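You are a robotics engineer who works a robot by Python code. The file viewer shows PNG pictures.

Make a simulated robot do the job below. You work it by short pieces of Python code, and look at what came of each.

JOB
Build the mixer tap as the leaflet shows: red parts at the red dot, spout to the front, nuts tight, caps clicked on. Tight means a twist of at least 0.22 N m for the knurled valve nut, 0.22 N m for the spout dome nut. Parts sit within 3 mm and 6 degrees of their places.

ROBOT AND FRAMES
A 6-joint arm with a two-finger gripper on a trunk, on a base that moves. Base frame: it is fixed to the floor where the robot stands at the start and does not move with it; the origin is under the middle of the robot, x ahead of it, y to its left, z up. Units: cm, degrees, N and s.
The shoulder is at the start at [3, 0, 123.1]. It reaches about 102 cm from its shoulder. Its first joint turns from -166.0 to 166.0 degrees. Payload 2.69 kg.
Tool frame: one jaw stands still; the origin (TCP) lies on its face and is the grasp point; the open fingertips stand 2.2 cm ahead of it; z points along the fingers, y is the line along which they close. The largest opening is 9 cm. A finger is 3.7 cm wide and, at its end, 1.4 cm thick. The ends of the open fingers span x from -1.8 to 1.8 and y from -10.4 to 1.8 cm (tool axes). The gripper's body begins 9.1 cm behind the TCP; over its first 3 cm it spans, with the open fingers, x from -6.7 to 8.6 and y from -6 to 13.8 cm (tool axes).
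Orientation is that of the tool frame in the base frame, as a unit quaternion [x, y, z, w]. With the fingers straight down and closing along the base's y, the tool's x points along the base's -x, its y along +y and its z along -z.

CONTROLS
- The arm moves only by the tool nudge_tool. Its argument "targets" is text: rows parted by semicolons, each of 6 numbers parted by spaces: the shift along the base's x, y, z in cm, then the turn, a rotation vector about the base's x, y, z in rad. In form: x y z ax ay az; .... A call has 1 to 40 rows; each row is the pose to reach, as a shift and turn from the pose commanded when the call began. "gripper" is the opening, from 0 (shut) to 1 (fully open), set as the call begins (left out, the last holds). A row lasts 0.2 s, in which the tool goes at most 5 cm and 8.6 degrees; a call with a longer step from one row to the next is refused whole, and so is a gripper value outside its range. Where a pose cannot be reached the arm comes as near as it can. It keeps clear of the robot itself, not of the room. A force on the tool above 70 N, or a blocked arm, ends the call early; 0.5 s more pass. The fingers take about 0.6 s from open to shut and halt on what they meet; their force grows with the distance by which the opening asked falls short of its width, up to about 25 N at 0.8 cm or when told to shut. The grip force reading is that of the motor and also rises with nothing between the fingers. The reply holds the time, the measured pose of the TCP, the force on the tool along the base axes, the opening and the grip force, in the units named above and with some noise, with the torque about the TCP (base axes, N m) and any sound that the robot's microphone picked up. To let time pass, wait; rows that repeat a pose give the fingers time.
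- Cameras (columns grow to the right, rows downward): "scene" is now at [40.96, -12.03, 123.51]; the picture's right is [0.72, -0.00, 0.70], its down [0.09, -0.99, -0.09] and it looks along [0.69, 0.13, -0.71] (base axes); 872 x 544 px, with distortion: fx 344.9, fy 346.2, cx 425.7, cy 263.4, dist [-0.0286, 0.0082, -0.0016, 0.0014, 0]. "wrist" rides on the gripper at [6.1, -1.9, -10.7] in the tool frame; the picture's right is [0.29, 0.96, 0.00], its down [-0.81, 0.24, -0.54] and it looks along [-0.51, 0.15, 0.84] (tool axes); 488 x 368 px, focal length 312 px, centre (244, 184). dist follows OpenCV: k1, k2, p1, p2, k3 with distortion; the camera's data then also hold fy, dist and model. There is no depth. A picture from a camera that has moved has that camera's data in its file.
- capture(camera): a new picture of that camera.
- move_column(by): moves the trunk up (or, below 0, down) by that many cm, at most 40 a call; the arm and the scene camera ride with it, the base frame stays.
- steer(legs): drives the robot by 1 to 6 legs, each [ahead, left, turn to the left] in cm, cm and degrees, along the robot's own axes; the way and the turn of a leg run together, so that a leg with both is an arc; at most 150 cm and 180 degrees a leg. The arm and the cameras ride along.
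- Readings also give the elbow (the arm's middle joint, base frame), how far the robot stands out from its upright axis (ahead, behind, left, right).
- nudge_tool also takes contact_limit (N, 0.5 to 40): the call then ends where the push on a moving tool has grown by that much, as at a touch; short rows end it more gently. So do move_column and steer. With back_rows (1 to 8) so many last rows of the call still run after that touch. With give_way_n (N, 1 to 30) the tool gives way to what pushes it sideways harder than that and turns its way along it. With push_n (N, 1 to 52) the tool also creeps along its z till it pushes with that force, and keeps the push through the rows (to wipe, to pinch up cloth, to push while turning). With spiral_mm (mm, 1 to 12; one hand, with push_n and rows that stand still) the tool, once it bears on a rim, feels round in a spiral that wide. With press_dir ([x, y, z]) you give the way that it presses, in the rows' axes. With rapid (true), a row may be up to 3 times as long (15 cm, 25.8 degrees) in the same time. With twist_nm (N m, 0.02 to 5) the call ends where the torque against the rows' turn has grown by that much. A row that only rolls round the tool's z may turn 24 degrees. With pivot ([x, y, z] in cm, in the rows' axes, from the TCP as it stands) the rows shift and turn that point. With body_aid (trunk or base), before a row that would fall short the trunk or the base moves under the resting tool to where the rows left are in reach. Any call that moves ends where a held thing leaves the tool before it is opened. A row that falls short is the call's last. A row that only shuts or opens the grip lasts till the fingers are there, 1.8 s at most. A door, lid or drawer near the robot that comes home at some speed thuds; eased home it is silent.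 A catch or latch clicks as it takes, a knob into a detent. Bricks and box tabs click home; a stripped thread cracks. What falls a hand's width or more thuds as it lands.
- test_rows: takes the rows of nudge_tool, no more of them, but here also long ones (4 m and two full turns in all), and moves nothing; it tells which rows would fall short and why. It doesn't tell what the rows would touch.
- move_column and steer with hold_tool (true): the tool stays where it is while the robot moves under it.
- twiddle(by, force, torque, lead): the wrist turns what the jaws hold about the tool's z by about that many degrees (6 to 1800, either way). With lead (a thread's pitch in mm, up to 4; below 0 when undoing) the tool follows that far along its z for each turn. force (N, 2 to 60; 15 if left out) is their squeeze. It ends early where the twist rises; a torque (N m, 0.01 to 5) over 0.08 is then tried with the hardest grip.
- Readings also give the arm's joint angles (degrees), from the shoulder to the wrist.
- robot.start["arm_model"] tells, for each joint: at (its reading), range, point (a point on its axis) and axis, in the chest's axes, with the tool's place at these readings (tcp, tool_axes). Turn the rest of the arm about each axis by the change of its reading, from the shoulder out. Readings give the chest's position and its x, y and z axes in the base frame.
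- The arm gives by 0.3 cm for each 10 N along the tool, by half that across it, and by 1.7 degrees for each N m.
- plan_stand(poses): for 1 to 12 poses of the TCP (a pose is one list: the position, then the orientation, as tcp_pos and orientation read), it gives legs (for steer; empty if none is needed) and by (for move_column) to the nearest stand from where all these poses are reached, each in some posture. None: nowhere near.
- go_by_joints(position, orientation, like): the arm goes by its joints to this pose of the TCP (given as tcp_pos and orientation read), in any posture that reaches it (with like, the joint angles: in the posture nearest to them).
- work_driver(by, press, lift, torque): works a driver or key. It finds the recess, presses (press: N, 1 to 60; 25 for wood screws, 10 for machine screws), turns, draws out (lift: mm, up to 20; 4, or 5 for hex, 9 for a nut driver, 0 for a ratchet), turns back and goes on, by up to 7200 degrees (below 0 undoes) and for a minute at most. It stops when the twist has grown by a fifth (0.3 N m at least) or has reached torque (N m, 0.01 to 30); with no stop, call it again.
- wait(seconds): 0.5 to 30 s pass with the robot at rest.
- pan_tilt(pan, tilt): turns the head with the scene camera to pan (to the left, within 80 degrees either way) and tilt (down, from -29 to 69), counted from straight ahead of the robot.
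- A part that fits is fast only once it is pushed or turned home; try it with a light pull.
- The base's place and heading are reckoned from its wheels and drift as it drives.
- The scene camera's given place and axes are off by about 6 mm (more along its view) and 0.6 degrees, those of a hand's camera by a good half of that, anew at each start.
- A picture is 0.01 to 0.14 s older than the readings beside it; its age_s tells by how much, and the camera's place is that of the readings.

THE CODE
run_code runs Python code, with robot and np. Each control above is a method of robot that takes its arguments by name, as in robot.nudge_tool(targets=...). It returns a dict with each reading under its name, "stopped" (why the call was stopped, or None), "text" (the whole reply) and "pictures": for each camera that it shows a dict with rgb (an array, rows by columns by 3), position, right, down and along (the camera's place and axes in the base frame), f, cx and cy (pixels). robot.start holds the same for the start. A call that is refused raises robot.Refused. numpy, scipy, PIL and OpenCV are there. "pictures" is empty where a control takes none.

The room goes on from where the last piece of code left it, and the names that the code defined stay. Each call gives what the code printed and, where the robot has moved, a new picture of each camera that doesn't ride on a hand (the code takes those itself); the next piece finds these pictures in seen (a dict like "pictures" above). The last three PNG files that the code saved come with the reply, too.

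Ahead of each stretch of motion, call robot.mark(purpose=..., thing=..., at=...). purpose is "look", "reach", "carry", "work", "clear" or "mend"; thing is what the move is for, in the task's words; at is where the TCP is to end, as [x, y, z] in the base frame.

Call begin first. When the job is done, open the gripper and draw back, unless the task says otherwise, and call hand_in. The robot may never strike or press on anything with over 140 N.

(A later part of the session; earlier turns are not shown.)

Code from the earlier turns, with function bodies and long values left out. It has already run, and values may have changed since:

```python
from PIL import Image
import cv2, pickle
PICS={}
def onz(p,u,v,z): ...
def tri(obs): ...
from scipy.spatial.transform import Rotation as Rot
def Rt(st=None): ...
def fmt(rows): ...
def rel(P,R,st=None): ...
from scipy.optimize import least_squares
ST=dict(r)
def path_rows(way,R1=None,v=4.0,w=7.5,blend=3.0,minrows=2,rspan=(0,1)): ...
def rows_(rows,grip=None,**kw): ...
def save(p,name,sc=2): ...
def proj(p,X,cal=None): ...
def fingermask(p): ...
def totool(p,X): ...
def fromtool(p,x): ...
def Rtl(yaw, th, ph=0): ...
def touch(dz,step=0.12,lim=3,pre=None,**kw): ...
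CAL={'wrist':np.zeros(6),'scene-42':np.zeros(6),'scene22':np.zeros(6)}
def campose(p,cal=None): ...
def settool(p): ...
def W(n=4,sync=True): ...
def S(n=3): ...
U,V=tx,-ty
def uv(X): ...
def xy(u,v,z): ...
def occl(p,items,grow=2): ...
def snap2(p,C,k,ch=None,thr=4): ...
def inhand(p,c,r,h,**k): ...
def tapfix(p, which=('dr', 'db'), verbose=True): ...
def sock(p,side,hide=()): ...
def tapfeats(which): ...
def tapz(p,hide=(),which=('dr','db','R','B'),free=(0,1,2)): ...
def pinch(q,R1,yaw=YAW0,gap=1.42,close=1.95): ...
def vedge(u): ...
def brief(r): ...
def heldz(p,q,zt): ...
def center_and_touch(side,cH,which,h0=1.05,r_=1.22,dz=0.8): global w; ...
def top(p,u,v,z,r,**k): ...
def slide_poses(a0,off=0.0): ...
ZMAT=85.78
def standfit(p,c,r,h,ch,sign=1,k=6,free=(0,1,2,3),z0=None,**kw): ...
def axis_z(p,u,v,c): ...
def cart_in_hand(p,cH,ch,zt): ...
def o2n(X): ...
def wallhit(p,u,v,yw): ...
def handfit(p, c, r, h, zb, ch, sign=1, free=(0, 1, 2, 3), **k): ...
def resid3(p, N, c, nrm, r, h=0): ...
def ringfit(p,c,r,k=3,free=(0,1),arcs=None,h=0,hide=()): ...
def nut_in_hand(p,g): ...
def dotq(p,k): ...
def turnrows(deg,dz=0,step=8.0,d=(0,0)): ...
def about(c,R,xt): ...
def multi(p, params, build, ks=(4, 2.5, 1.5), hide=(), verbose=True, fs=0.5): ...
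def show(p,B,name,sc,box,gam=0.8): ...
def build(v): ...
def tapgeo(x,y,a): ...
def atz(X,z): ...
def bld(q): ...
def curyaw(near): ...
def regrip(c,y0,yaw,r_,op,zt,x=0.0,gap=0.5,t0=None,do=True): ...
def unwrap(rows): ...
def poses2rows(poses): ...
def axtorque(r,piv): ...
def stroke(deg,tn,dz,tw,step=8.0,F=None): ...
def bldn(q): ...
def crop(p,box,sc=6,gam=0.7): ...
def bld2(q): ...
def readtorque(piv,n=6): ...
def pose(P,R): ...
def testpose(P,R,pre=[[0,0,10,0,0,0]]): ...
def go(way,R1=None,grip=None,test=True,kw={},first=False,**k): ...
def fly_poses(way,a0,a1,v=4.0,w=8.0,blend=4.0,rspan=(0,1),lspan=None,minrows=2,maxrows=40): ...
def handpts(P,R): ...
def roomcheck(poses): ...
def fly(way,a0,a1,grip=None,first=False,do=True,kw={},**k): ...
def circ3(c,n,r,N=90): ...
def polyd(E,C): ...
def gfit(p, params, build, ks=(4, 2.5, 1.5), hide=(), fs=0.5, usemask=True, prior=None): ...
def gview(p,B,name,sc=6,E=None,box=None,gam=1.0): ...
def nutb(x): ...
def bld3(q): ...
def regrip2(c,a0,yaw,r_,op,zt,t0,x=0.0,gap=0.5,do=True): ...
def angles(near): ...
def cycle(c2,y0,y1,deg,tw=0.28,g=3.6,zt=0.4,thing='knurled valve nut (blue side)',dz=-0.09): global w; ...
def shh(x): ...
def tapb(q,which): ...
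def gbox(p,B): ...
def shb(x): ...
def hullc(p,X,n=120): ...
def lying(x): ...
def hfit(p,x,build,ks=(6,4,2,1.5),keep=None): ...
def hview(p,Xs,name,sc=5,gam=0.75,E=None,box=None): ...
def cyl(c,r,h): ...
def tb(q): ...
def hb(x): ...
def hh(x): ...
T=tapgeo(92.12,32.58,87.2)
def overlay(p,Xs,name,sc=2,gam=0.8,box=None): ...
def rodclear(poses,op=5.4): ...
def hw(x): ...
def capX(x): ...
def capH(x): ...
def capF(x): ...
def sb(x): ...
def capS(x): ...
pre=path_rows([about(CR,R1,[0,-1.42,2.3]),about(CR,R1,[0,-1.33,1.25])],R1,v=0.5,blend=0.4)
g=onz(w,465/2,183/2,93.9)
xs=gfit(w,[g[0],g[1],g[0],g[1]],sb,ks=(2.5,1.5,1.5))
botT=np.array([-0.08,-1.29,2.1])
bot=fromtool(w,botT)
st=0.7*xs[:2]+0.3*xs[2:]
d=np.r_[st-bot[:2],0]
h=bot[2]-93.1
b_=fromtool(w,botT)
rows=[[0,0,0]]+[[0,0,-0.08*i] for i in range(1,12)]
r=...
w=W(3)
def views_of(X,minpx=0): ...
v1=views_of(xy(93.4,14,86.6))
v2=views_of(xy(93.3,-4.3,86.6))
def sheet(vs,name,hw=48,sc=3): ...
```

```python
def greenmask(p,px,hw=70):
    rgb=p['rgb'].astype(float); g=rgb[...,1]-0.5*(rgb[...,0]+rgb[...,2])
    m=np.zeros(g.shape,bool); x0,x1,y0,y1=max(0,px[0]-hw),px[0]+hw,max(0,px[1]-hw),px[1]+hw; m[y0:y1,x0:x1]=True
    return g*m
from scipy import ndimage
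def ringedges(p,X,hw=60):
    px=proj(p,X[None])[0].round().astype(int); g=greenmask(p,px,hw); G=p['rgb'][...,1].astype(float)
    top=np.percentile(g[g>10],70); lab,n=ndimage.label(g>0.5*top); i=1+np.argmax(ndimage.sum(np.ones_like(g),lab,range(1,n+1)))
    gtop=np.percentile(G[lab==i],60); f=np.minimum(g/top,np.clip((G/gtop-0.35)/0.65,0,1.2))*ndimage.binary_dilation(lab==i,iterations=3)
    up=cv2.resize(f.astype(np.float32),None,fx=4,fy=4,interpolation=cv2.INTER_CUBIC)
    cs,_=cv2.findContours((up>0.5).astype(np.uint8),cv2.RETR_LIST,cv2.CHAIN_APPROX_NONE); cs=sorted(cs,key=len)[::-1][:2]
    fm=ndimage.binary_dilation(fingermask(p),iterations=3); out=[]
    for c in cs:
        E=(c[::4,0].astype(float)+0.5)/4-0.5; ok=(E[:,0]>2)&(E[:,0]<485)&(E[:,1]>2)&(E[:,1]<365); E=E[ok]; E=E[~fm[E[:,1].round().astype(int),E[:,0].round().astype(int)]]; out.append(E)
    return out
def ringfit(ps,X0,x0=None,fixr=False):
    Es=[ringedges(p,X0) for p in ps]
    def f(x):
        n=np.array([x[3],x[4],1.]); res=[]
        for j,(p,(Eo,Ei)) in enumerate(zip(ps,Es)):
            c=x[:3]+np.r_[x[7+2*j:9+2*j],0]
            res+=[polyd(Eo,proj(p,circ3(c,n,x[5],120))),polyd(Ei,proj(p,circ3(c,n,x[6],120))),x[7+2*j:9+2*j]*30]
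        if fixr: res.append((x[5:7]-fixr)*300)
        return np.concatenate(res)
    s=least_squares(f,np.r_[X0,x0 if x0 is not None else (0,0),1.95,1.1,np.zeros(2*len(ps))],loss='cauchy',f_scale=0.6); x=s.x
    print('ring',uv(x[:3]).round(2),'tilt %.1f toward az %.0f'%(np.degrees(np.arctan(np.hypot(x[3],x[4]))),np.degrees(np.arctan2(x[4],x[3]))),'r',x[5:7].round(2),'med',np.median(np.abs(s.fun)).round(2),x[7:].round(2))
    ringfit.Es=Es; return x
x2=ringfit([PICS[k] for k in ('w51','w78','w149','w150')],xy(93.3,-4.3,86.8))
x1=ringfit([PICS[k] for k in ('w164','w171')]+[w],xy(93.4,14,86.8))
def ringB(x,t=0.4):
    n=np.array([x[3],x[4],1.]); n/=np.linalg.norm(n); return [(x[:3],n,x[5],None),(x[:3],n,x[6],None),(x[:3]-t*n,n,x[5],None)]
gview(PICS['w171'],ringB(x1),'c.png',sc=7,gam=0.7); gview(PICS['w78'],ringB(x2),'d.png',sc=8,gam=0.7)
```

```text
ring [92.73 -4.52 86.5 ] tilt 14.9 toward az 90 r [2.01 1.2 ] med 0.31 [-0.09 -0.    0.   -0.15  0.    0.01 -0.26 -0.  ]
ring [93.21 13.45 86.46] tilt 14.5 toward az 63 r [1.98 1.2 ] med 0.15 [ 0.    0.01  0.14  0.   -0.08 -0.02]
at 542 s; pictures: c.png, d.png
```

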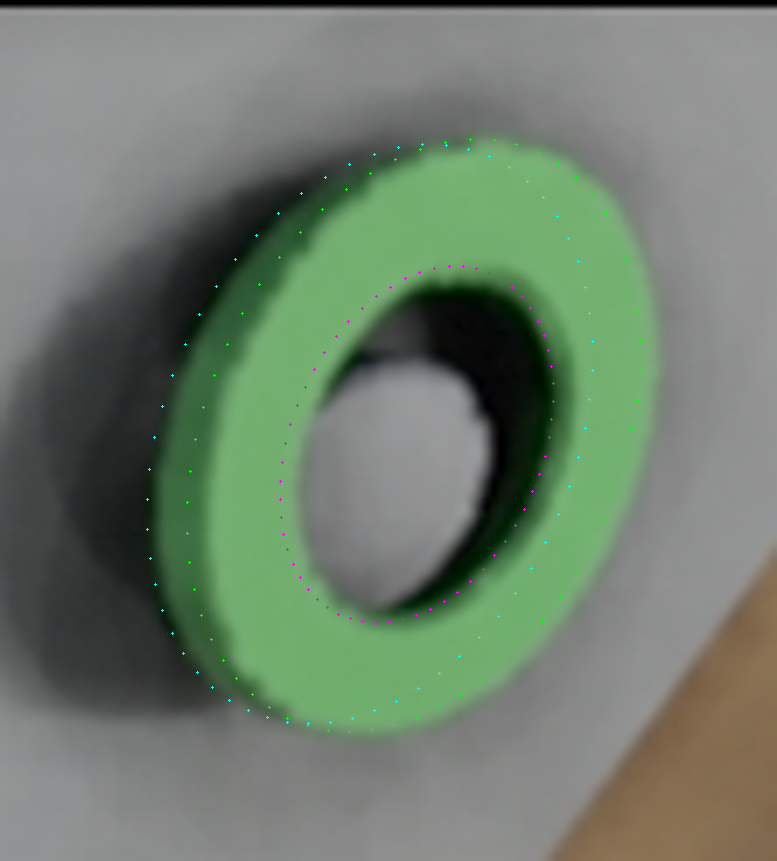

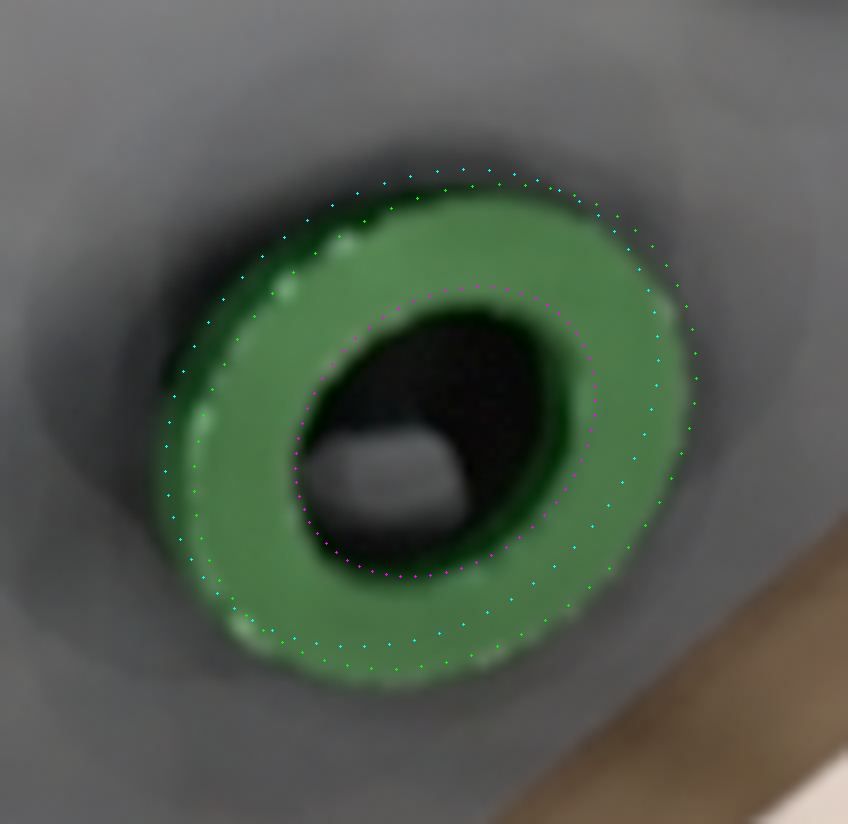

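```python
P0=np.array(ST['tcp_pos']); ya=Rt().apply([0,1,0]); ya[2]=0; G1=atz(x1[:3],86.68); R1=Rtl(68,6.3,0)
Pg=about(G1,R1,[0,-2.3,1.1]); P1=Pg+[0,0,2.8]
robot.mark(purpose='reach',thing='green ring (first)',at=[float(v) for v in Pg])
way=[P0+ya*0.25+[0,0,0.6],atz(P0+ya*0.25,98.0),atz(P1+6*V,96),P1]
ps=fly(way,(85,9.5,0),(68,6.3,0),blend=2.5,rspan=(0.2,0.9),do=False); rows=[[0]*6]+poses2rows(ps)
t=robot.test_rows(targets=fmt(rows+[rel(Pg,R1)]))['text']; print(t); assert 'every' in t
r=rows_(rows,grip=4.7)
w=W(3); save(w,'c.png'); PICS['g1h']=w
x1=ringfit([PICS['w164'],PICS['w171'],w],G1); gview(w,ringB(x1),'d.png',sc=7,gam=0.7)
```

```text
9 rows; wall, leaflet (np.float64(20.3), np.float64(10.1)) 
every row is in reach
t 545.2 tcp [96.06, 0.42, 90.82] yaw 68.0 zax [ 5.7 -2.3] F [-0.6, 0.2, 0.7] M [-0.03, -0.02, 0.0] open 4.7 gf 0.0 j7 -81.5  
ring [93.21 13.44 86.45] tilt 14.5 toward az 63 r [1.98 1.2 ] med 0.22 [ 0.    0.    0.15  0.01 -0.01 -0.02]
at 545 s; pictures: scene, c.png, d.png
```

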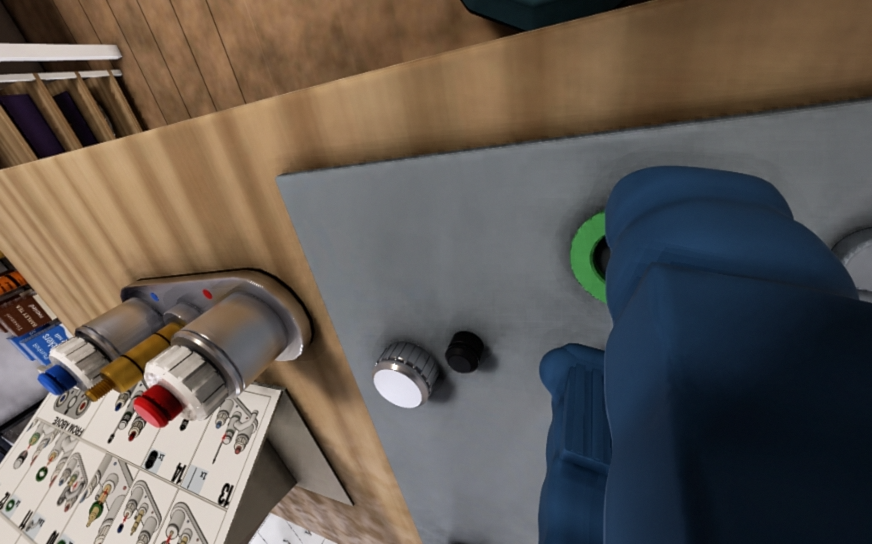

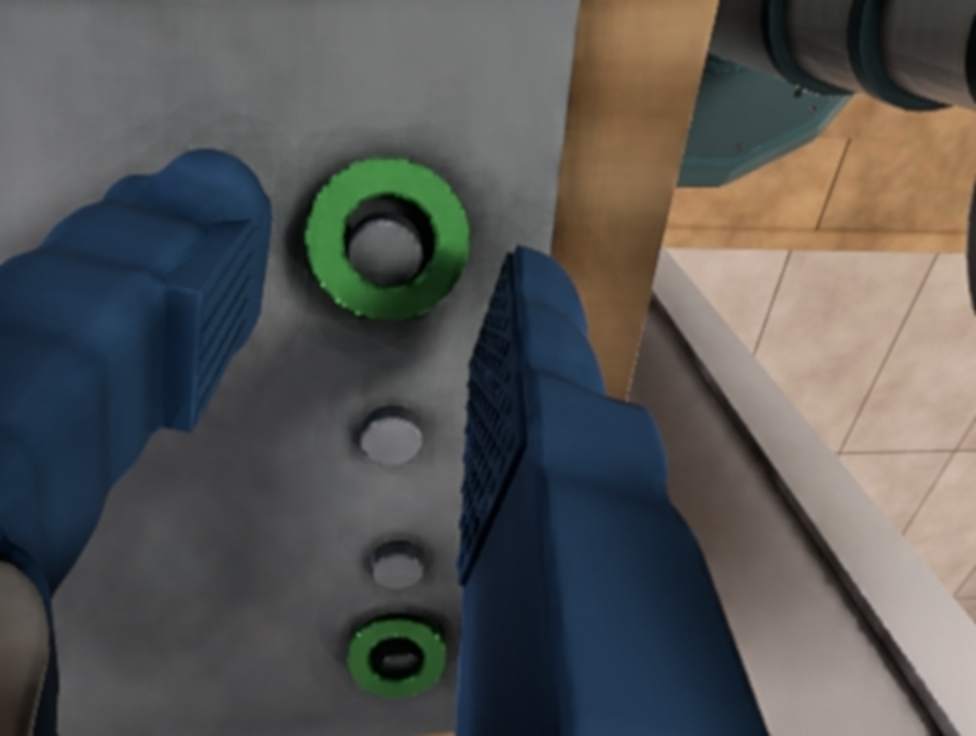

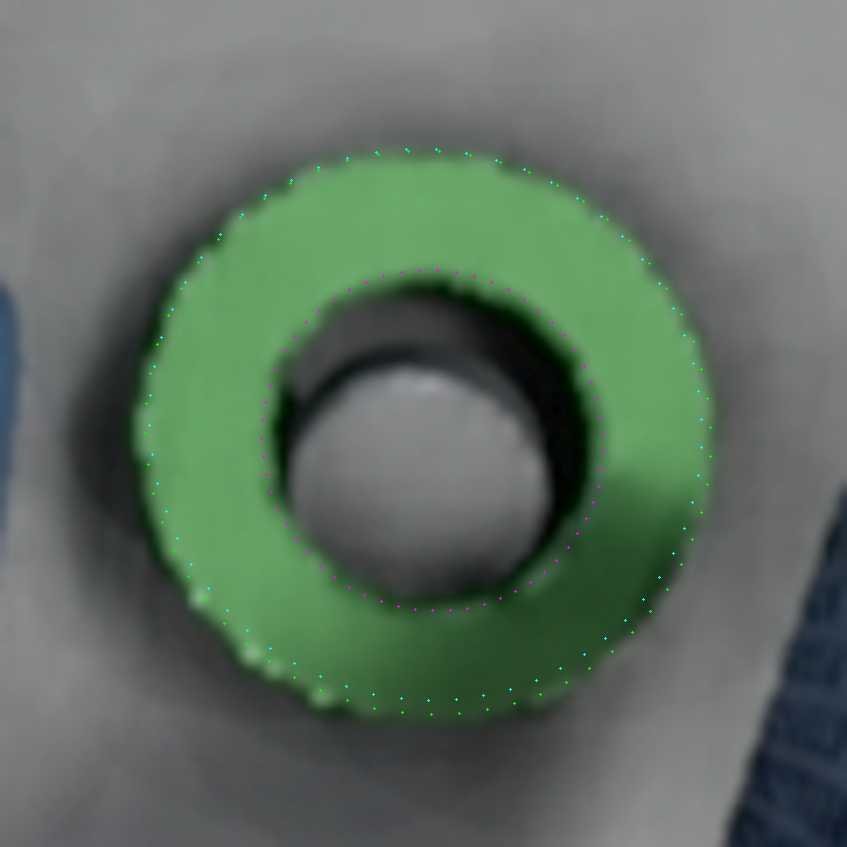

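```python
xw=ringfit([w],G1,x0=x1[3:5],fixr=np.array([1.98,1.2])); 
g=x1[:3]+np.r_[x1[11:13],0]; G1=g.copy(); print(totool(w,G1))
pre=path_rows([about(G1,R1,[0,-2.42,2.8]),about(G1,R1,[0,-2.35,1.85])],R1,v=0.5,blend=0.4)
r=touch(0.9,0.09,2.0,pre=pre)
w=W(4); s=S(2); save(w,'c.png'); print(w['tcp'][2]-ZMAT); PICS['g1t']=w
x1b=ringfit([PICS['w171'],PICS['g1h'],w],G1,x0=x1[3:5]); gview(w,ringB(x1b),'d.png',sc=6,gam=0.7); print(totool(w,x1b[:3]))
```

```text
Traceback (most recent call last):
  File "code202", line 2, in <module>
    xw=ringfit([w],G1,x0=x1[3:5],fixr=np.array([1.98,1.2]));
  File "code200", line 26, in ringfit
    s=least_squares(f,np.r_[X0,x0 if x0 is not None else (0,0),1.95,1.1,np.zeros(2*len(ps))],loss='cauchy',f_scale=0.6); x=s.x
  File "code200", line 24, in f
    if fixr: res.append((x[5:7]-fixr)*300)
       ^^^^
ValueError: The truth value of an array with more than one element is ambiguous. Use a.any() or a.all()
at 545 s; pictures: none, as the robot has not moved
```

```python
g=x1[:3]+np.r_[x1[11:13],0]; G1=g.copy(); print(totool(w,G1))
pre=path_rows([about(G1,R1,[0,-2.42,2.8]),about(G1,R1,[0,-2.35,1.85])],R1,v=0.5,blend=0.4)
r=touch(0.9,0.09,2.0,pre=pre)
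w=W(4); s=S(2); save(w,'c.png'); print(w['tcp'][2]-ZMAT); PICS['g1t']=w
x1b=ringfit([PICS['w171'],PICS['g1h'],w],G1,x0=x1[3:5]); gview(w,ringB(x1b),'d.png',sc=6,gam=0.7); print(totool(w,x1b[:3]))
```

```text
[ 0.177 -2.611  4.144]
t 548.3 tcp [96.02, 0.44, 88.22] yaw 68.0 zax [ 6.1 -2.3] F [0.0, 0.3, -0.6] M [-0.05, 0.03, -0.03] open 4.7 gf 0.0 j7 -87.1 STOP stopped in row 13: the force on the tool changed by as much as was ask 
2.4260180178073227
Traceback (most recent call last):
  File "code203", line 6, in <module>
    x1b=ringfit([PICS['w171'],PICS['g1h'],w],G1,x0=x1[3:5]); gview(w,ringB(x1b),'d.png',sc=6,gam=0.7); print(totool(w,x1b[:3]))
  File "code200", line 26, in ringfit
    s=least_squares(f,np.r_[X0,x0 if x0 is not None else (0,0),1.95,1.1,np.zeros(2*len(ps))],loss='cauchy',f_scale=0.6); x=s.x
  File "code200", line 21, in f
    for j,(p,(Eo,Ei)) in enumerate(zip(ps,Es)):
             ^^^^^^^
ValueError: not enough values to unpack (expected 2, got 1)
at 548 s; pictures: scene, c.png
```

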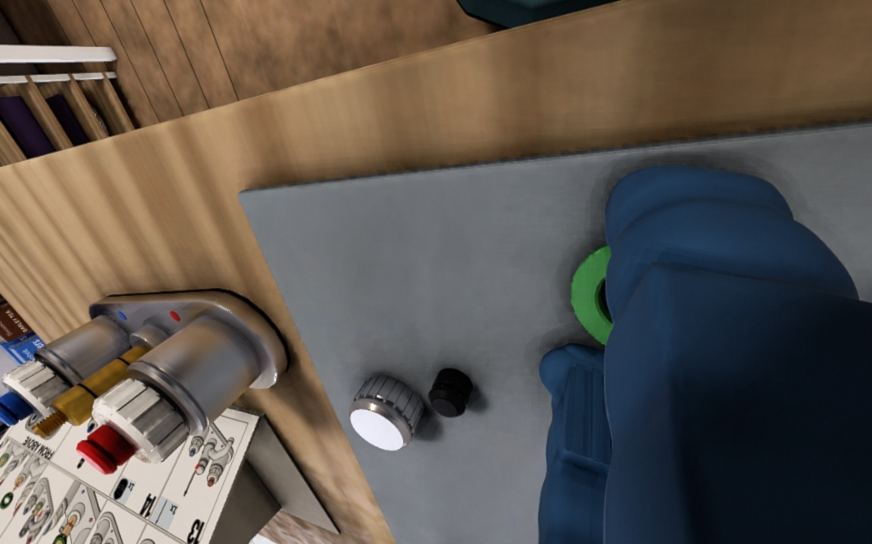

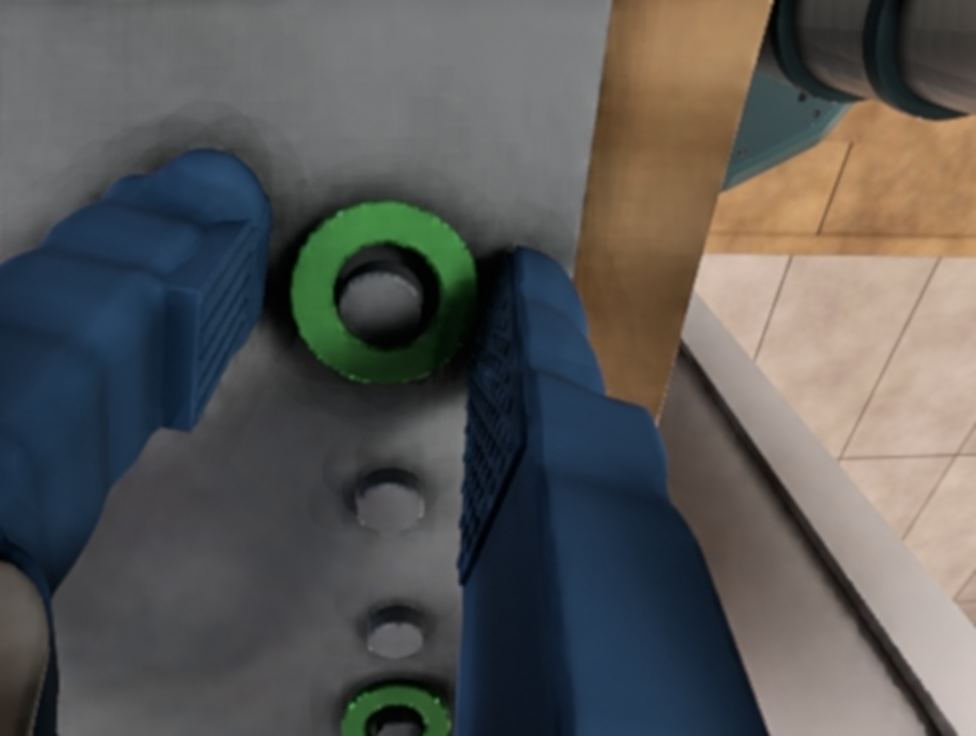

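```python
def rb(x):
    n=np.array([x[3],x[4],1.]); n/=np.linalg.norm(n); return [(x[:3],n,1.96,None),(x[:3],n,1.15,None)]
for p in (PICS['g1h'],w):
    xr=gfit(p,np.r_[G1[:2],86.7,x1[3:5]],rb,ks=(4,2,1.5),prior=lambda x:[(x[3]-x1[3])*200,(x[4]-x1[4])*200]); print(totool(p,xr[:3]))
gview(w,rb(xr),'d.png',sc=6,gam=0.6,E=gfit.E)
overlay(s,[circ3(*b[:3]) for b in ringB(np.r_[xr,1.96,1.15],0.5)],'c.png',sc=6,box=(520,220,640,400),gam=0.7)
```

```text
gfit [94.164  1.407 86.698  0.119  0.229] [90, 88] med 0.35
[ 0.271 -2.614  3.898]
gfit [94.214  1.575 86.631  0.119  0.28 ] [82, 86] med 0.43
[ 0.128 -2.26   1.325]
at 548 s; pictures: d.png, c.png
```

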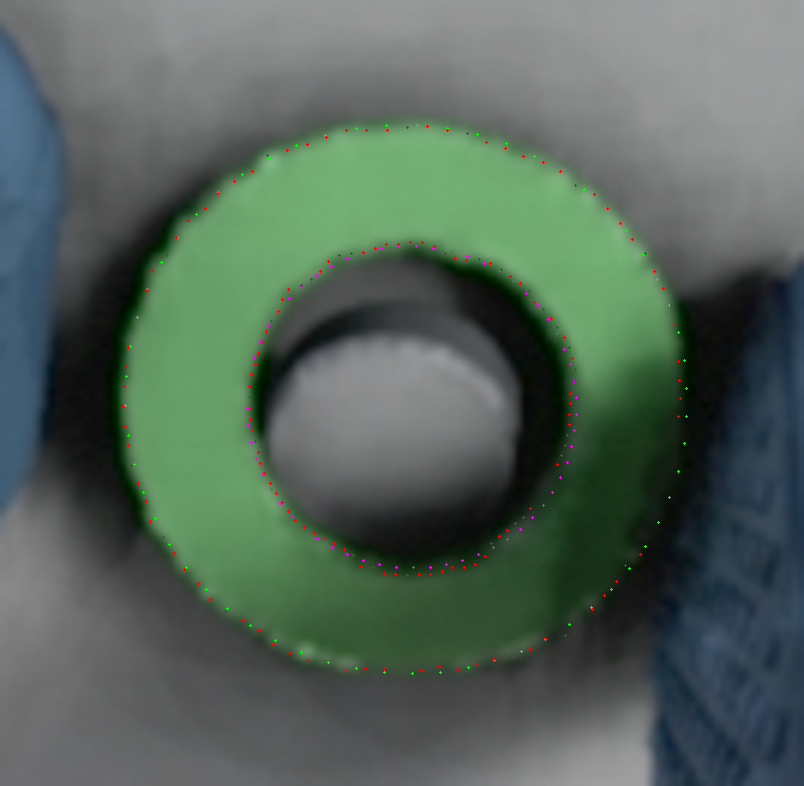

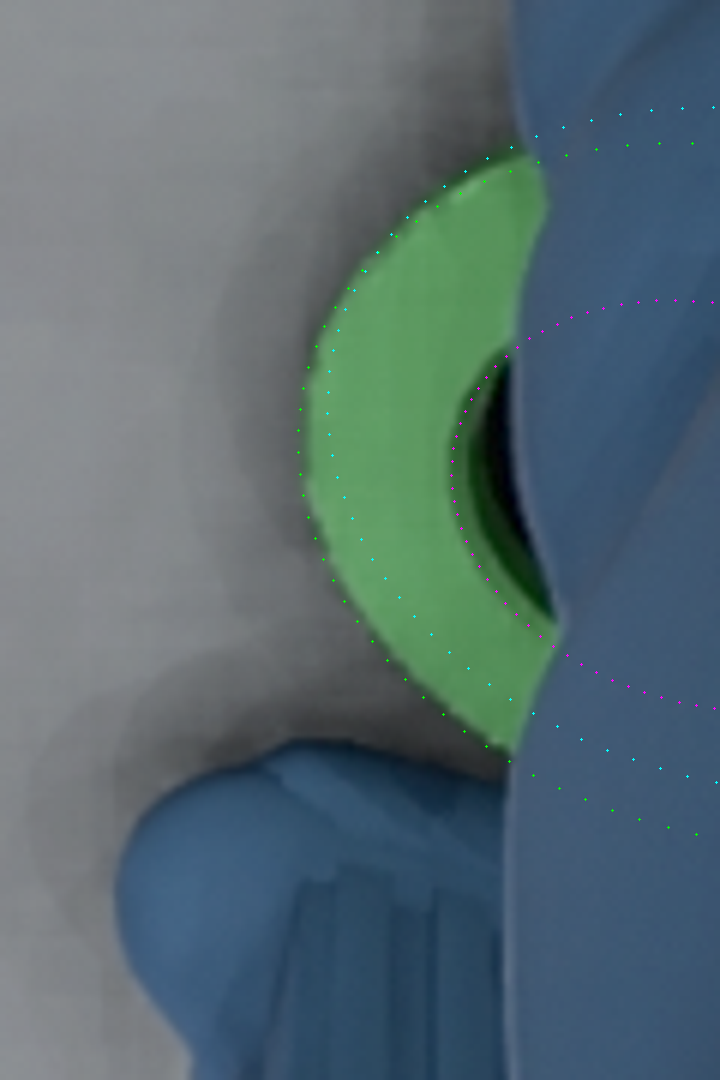

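```python
print({k:(v if np.size(v)<12 else '...') for k,v in CAL.items()} if isinstance(CAL,dict) else CAL)
Image.fromarray(crop(s,(525,325,625,425),9,0.7)).save('c.png'); Image.fromarray(crop(w,(50,60,160,170),8,0.7)).save('d.png')
```

```text
{'wrist': array([ 0.   ,  0.   ,  0.   ,  0.058, -0.162, -0.103]), 'scene-42': array([0., 0., 0., 0., 0., 0.]), 'scene22': array([0., 0., 0., 0., 0., 0.])}
at 548 s; pictures: c.png, d.png
```

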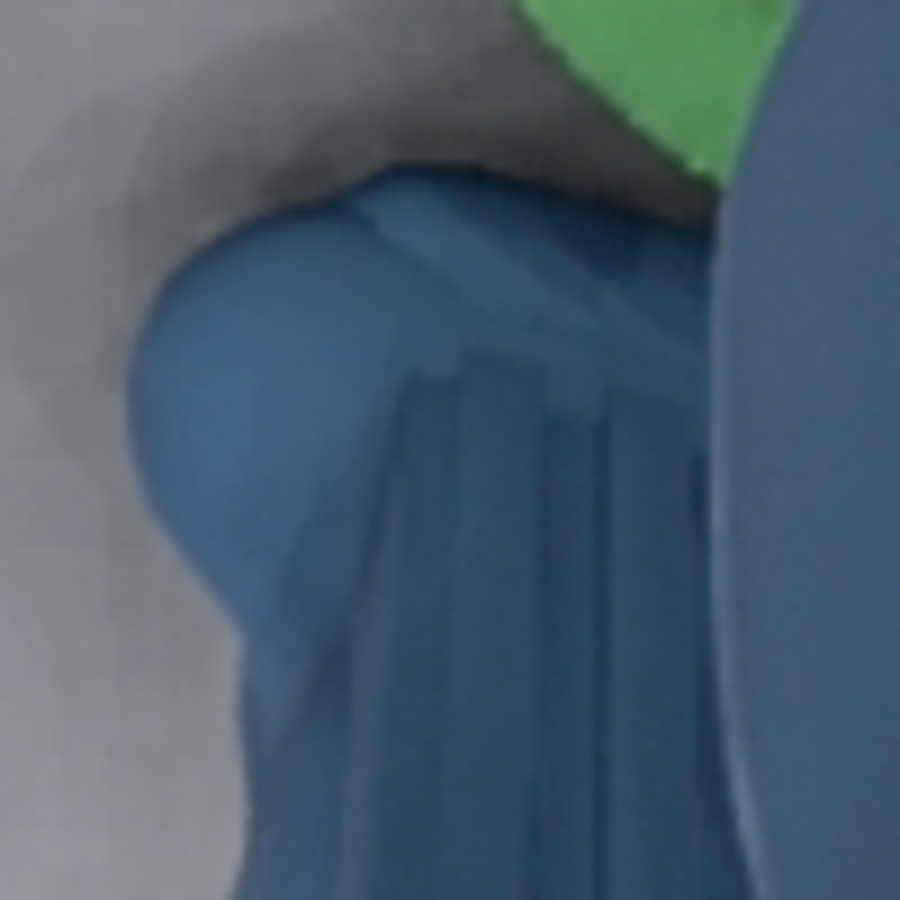

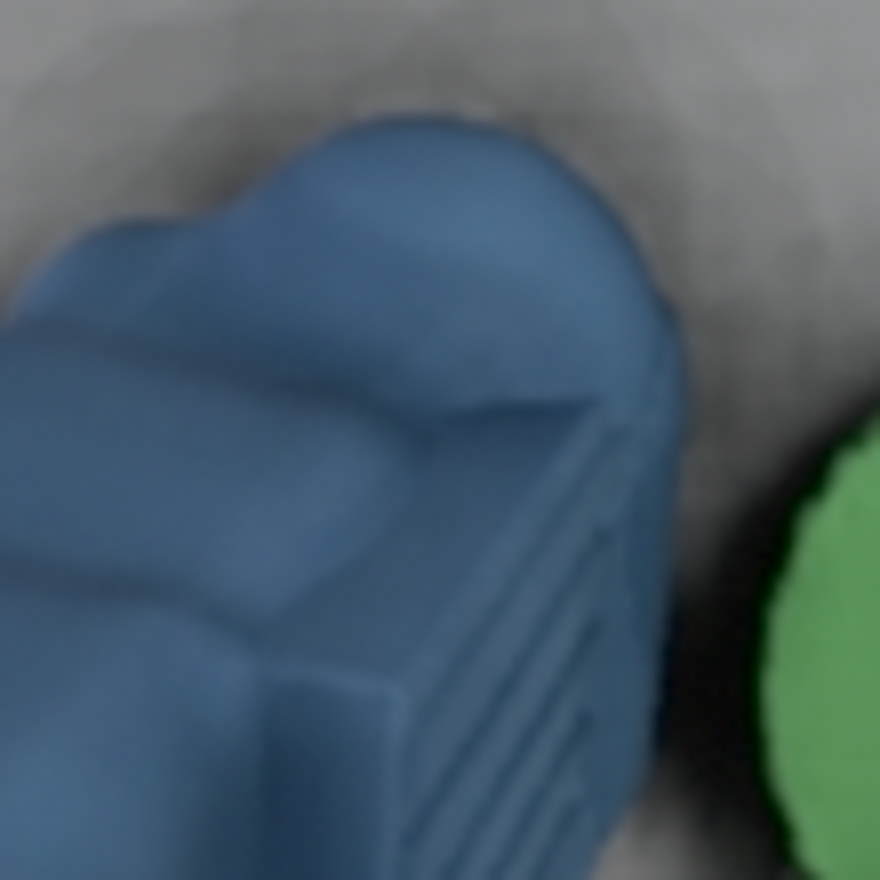

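```python
def T2(ws,ss):
    X,e=tri([(w,50+(ws[0]+0.5)/8-0.5,60+(ws[1]+0.5)/8-0.5),(s,525+(ss[0]+0.5)/9-0.5,325+(ss[1]+0.5)/9-0.5)]); return totool(w,X).round(2),round(X[2]-ZMAT,2),np.round(e[0],2)
print('lip corner',T2((680,350),(385,170)))
print('sphere',T2((440,330),(300,385)))
print('pad corner',T2((600,402),(405,378)))
print(s['tcp']-w['tcp'])
# ring by stereo
Es=snap2(s,proj(s,circ3(*rb(xr)[0][:3],N=180)),3); 
ok=~np.isnan(Es[:,0]); ok[ok]=(Es[ok,0]<602); Es=Es[ok]
Ew=snap2(w,proj(w,circ3(*rb(xr)[0][:3],N=180)),2); Ew=Ew[~np.isnan(Ew[:,0])]
def f(x):
    n=[x[3],x[4],1]; return np.r_[polyd(Ew,proj(w,circ3(x[:3],n,x[5],180))),polyd(Es,proj(s,circ3(x[:3],n,x[5],180))),(x[3]-x1[3])*200,(x[4]-x1[4])*200]
so=least_squares(f,np.r_[xr,1.96],loss='cauchy',f_scale=0.5); print(so.x,totool(w,so.x[:3]),len(Es))
```

```text
lip corner (array([ 1.4 , -4.87,  1.44]), np.float64(0.45), np.float64(0.09))
sphere (array([ 1.42, -5.83,  1.  ]), np.float64(0.77), np.float64(0.15))
pad corner (array([ 1.3 , -5.02,  0.62]), np.float64(1.24), np.float64(0.0))
[ 0.  0. -0.]
[94.193  1.48  86.488  0.121  0.229  1.997] [ 0.031 -2.26   1.469] 62
at 548 s; pictures: none, as the robot has not moved
```

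```python
a0=angles(68); print(a0)
sp=fromtool(w,[0,-5.83,1.0]); R2=Rtl(a0[0],4.0,0); yh=R2.apply([0,1,0]); yh[2]=0; yh/=np.linalg.norm(yh)
P2=about(sp,R2,[0,-5.83,1.0])-yh*0.12
rows=[rel(np.array(ST['tcp_pos'])*(1-f)+P2*f+[0,0,0.06],Rtl(a0[0],a0[1]+(4.0-a0[1])*f,0)) for f in (0.35,0.7,1.0)]
r=touch(0.3,0.06,2.5,pre=rows)
w=W(4); print(w['tcp'][2]-ZMAT)
xr=gfit(w,xr,rb,ks=(3,2,1.5),prior=lambda x:[(x[3]-x1[3])*200,(x[4]-x1[4])*200]); t=totool(w,xr[:3]); print(t); save(w,'c.png')
```

```text
[67.982  6.582  0.197]
t 550.0 tcp [95.95, 0.54, 87.88] yaw 67.9 zax [ 3.7 -1.4] F [-0.4, 0.4, 2.3] M [-0.06, 0.03, -0.01] open 4.7 gf 0.0 j7 -92.2 STOP stopped in row 6: the force on the tool changed by as much as was aske 
2.35578874774734
gfit [94.132  1.501 86.813  0.119  0.23 ] [74, 70] med 0.38
[ 0.156 -2.102  1.18 ]
at 550 s; pictures: scene, c.png
```

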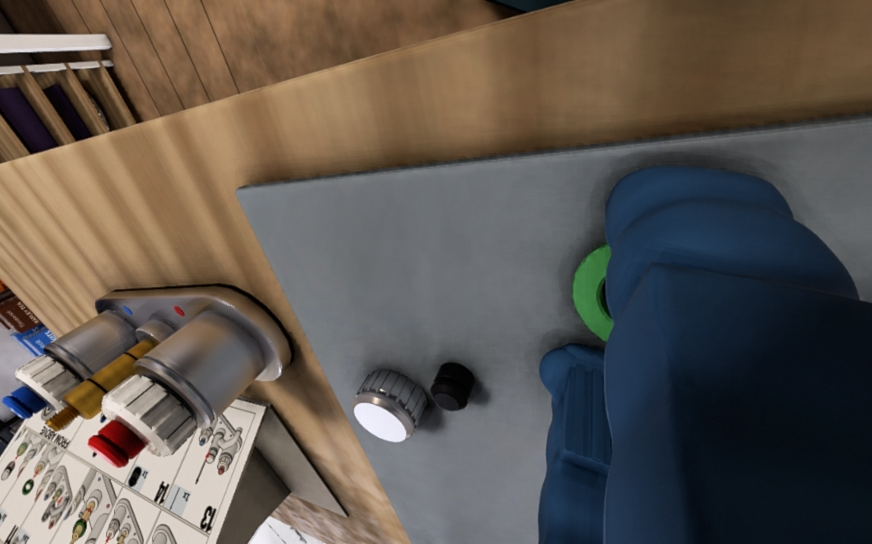

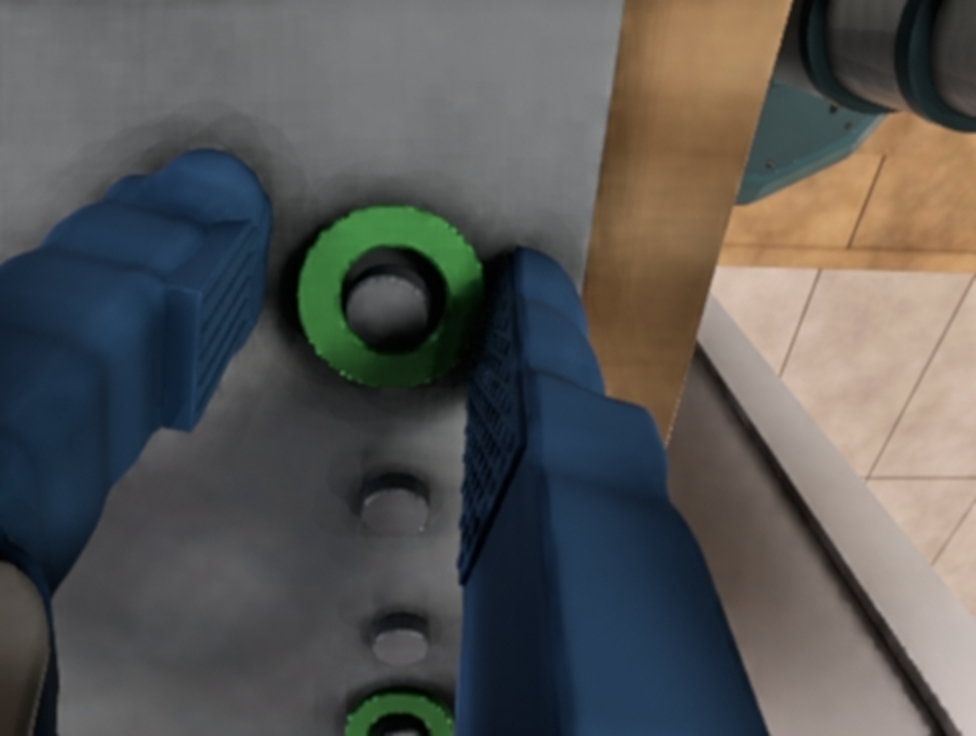

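```python
r=rows_([list(-yh*0.05+[0,0,0.03])]*4,grip=3.45)
w=W(4); save(w,'c.png'); print('width',3.45+r['grasp_force']/31)
def rh(x):
    Rm=Rot.from_quat(w['quat']); n=Rm.apply([x[3],x[4],-1]); n/=np.linalg.norm(n); c=fromtool(w,x[:3]); return [(c,n,1.96,None),(c,n,1.15,None)]
n0=Rt().inv().apply([x1[3],x1[4],1]); n0=n0/-n0[2]; print(n0)
xh=gfit(w,[0.16,-2.0,1.2,n0[0],n0[1]],rh,ks=(3,2,1.5),prior=lambda x:[(x[3]-n0[0])*30,(x[4]-n0[1])*30]); gview(w,rh(xh),'d.png',sc=6,gam=0.6,E=gfit.E)
```

```text
t 552.1 tcp [95.93, 0.58, 87.88] yaw 68.0 zax [ 3.7 -1.5] F [-1.2, -0.1, 0.7] M [0.0, 0.03, 0.02] open 3.89 gf 12.4 j7 -97.6  {'mean force': [-0.42, -0.52, 1.03]}
width 3.85
[ 0.256  0.094 -1.   ]
gfit [ 0.028 -2.02   1.245  0.28   0.211] [58, 78] med 0.36
at 552 s; pictures: scene, c.png, d.png
```

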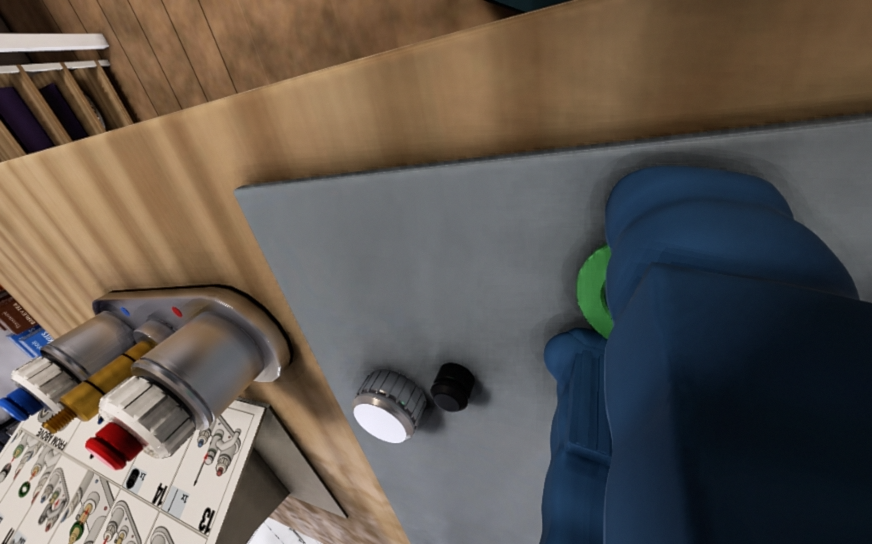

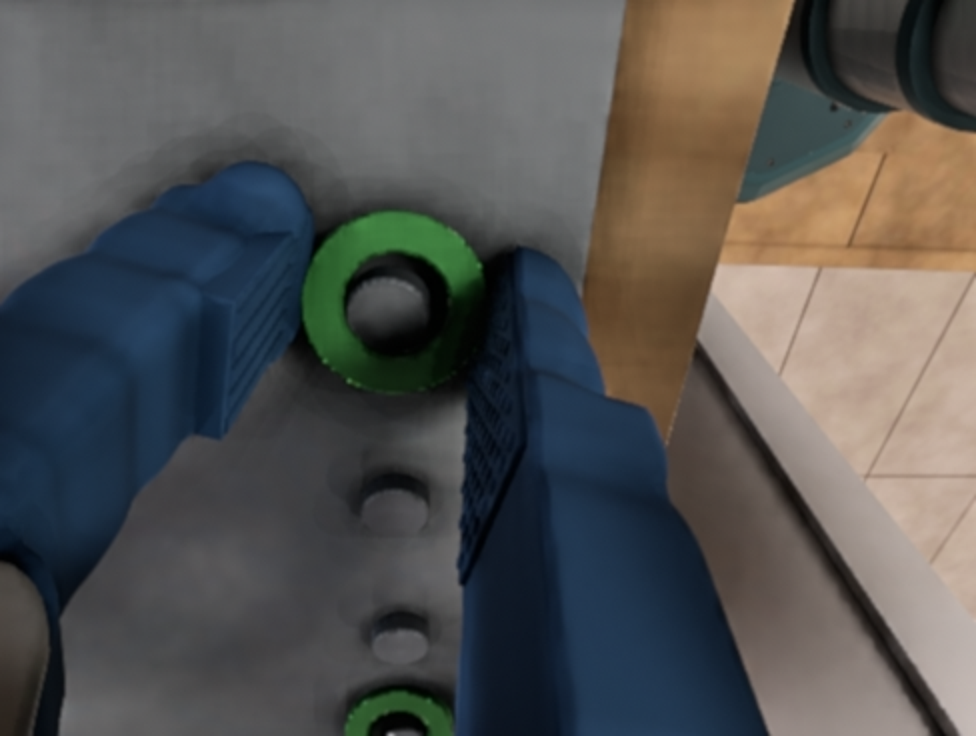

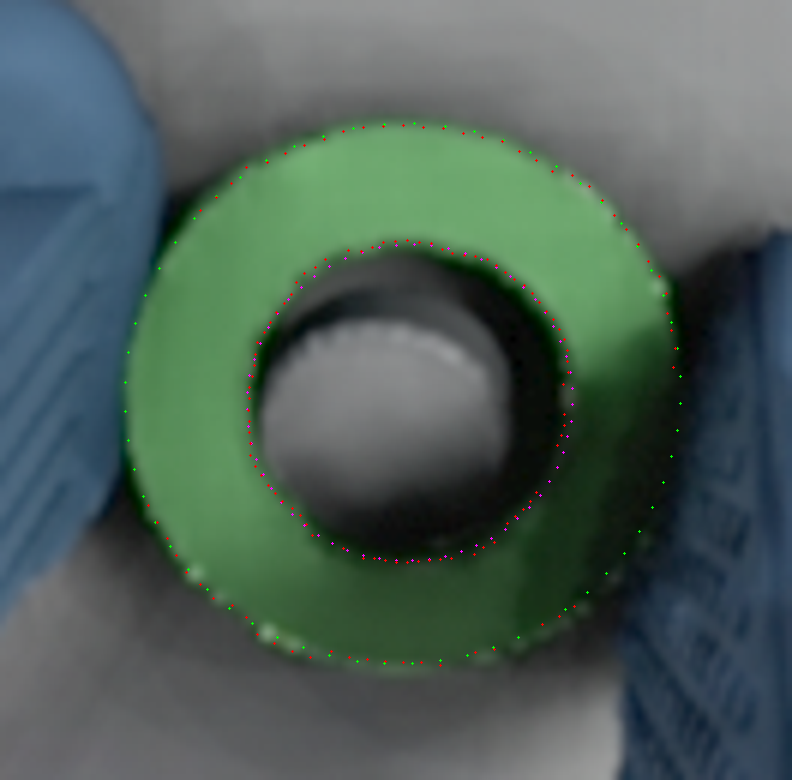

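```python
robot.mark(purpose='carry',thing='green ring (first)',at=[float(v) for v in atz(T['P'],90.8)+[2,0,0]])
r=rows_([[0,0,0.2],[0,0,0.6],[0,0,1.1],[0,0,1.5],[0,0,1.7]])
w=W(4); s=S(2); save(w,'c.png'); print('width',3.45+r['grasp_force']/31)
def ringstereo(x,kk=(4,2,1.5)):
    x=np.array(x,float)
    def B(x,p):
        Rm=Rot.from_quat(p['quat']); n=Rm.apply([x[3],x[4],-1]); n/=np.linalg.norm(n); return fromtool(p,x[:3]),n
    ms=occl(w,[])
    for k in kk:
        D=[]
        for p,rr in ((w,1.98),(w,1.15),(s,1.98)):
            E=snap2(p,proj(p,circ3(*B(x,p),rr,N=120)),k); E=E[~np.isnan(E[:,0])]
            if p is s: E=E[(E[:,0]<602)&(E[:,1]<328)]
            else: E=E[~ms[E[:,1].round().astype(int),E[:,0].round().astype(int)]]
            D.append((p,rr,E))
        so=least_squares(lambda x:np.concatenate([polyd(E,proj(p,circ3(*B(x,p),rr,N=180))) for p,rr,E in D]),x,loss='cauchy',f_scale=0.5); x=so.x
    print('ring in hand',x,[len(d[2]) for d in D],np.median(np.abs(so.fun)).round(2))
    a=crop(w,(130,85,260,215),5,0.7); b=crop(s,(530,225,660,355),5,0.7)
    for im,p,bx in ((a,w,(130,85)),(b,s,(530,225))):
        for rr in (1.98,1.15):
            for q_ in proj(p,circ3(*B(x,p),rr)): cv2.circle(im,tuple(int(round(v)) for v in (q_-bx+0.5)*5-0.5),1,(255,0,255),-1)
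    Image.fromarray(np.concatenate([a,b],1)).save('d.png'); return x
xh=ringstereo([0.03,-2.02,1.3,0.26,0.12])
```

```text
t 553.4 tcp [96.06, 0.53, 89.65] yaw 67.9 zax [ 3.6 -1.7] F [-0.5, -0.8, 0.0] M [0.0, -0.04, -0.01] open 3.89 gf 12.2 j7 -88.1  
width 3.8435483870967744
ring in hand [-0.018 -2.016  1.353  0.264  0.073] [77, 79, 11] 0.28
at 553 s; pictures: scene, c.png, d.png
```

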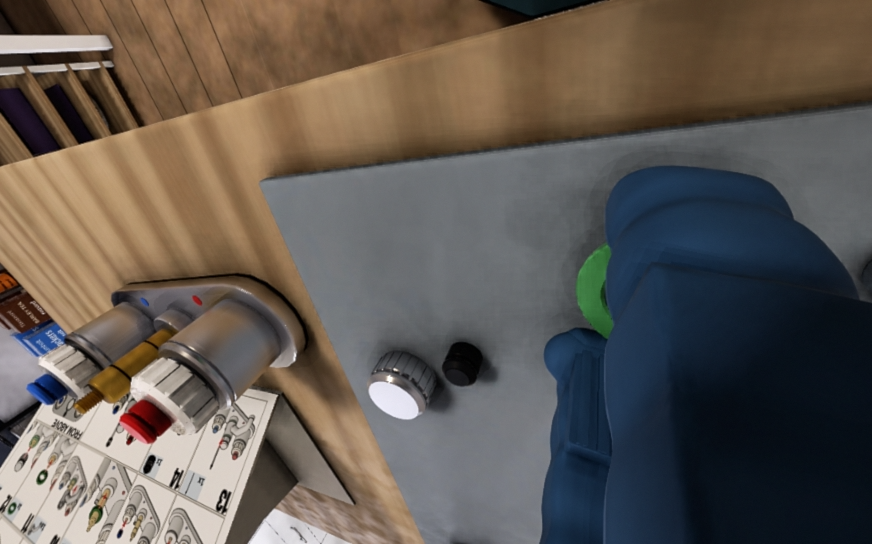

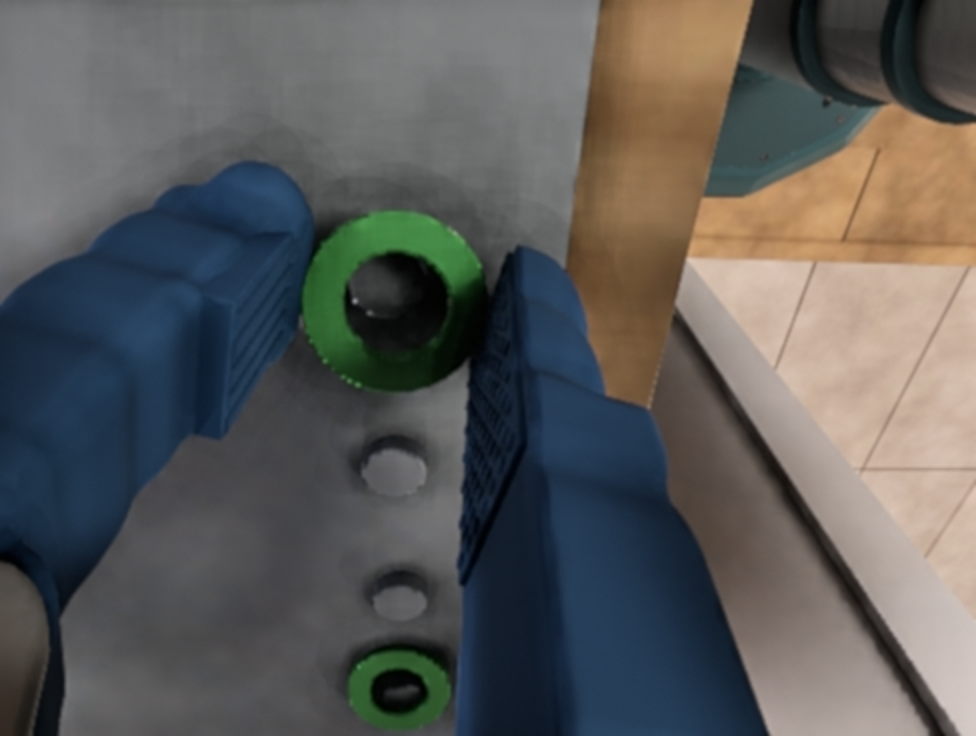

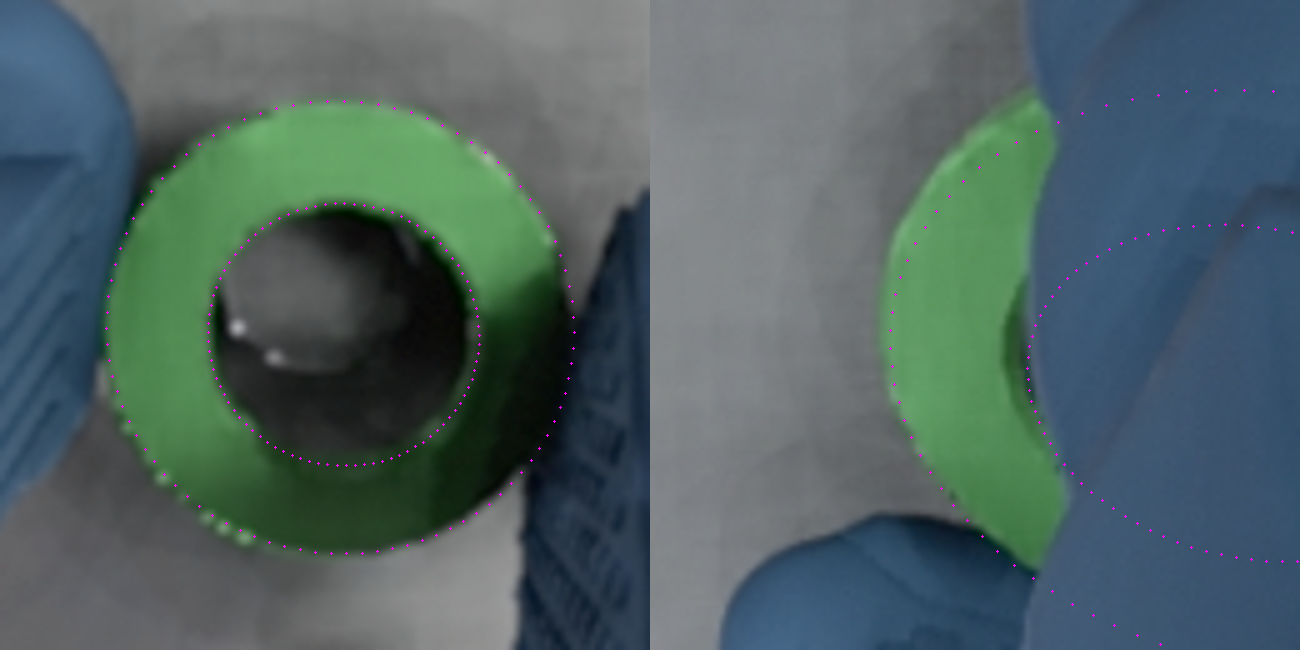

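```python
def chroma_edges(p,C,k):
    rgb=p['rgb'].astype(float); g=(rgb[...,1]-0.5*(rgb[...,0]+rgb[...,2]))/(rgb[...,1]+12)
    N=np.roll(C,-1,0)-np.roll(C,1,0); N=np.c_[N[:,1],-N[:,0]]; N/=np.linalg.norm(N,axis=1)[:,None]
    if ((C-C.mean(0))*N).sum()<0: N=-N
    t=np.arange(-k,k+0.01,0.25); out=[]
    G=ndimage.gaussian_filter(rgb[...,1]-0.5*(rgb[...,0]+rgb[...,2]),0.5)
    for c,n in zip(C,N):
        v=ndimage.map_coordinates(G,[c[1]+t*n[1],c[0]+t*n[0]],order=1); hi,lo=v.max(),v.min()
        if hi-lo<12 or hi<14: out.append([np.nan]*2); continue
        d=np.abs(np.gradient(v)); j=d.argmax()
        out.append(c+t[j]*n if 0<j<len(t)-1 else [np.nan]*2)
    return np.array(out)
def ringstereo(x,kk=(7,4,2)):
    x=np.array(x,float)
    def B(x,p):
        Rm=Rot.from_quat(p['quat']); n=Rm.apply([x[3],x[4],-1]); n/=np.linalg.norm(n); return fromtool(p,x[:3]),n
    ms=occl(w,[])
    for k in kk:
        D=[]
        for p,ir in ((w,5),(w,6),(s,5),(s,6)):
            E=chroma_edges(p,proj(p,circ3(*B(x,p),x[ir],N=160)),k); E=E[~np.isnan(E[:,0])]
            if p is s: E=E[(E[:,0]<604)&(E[:,1]<326)]
            else: E=E[~ms[E[:,1].round().astype(int),E[:,0].round().astype(int)]]
            if len(E): D.append((p,ir,E))
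        so=least_squares(lambda x:np.concatenate([polyd(E,proj(p,circ3(*B(x,p),x[ir],N=180))) for p,ir,E in D]+[(x[5:7]-[1.97,1.17])*100]),x,loss='cauchy',f_scale=0.5); x=so.x
    print('ring in hand',x,[len(d[2]) for d in D],np.median(np.abs(so.fun)).round(2))
    a=crop(w,(130,85,260,215),5,0.7); b=crop(s,(530,225,660,355),5,0.7)
    for im,p,bx in ((a,w,(130,85)),(b,s,(530,225))):
        for rr in x[5:7]:
            for q_ in proj(p,circ3(*B(x,p),rr)): cv2.circle(im,tuple(int(round(v)) for v in (q_-bx+0.5)*5-0.5),1,(255,0,255),-1)
    Image.fromarray(np.concatenate([a,b],1)).save('d.png'); return x
xh=ringstereo([0.03,-2.02,1.35,0.28,0.2,1.97,1.17])
```

```text
ring in hand [-0.012 -2.04   1.371  0.362  0.177  1.973  1.115] [102, 141, 13] 0.38
at 553 s; pictures: d.png
```

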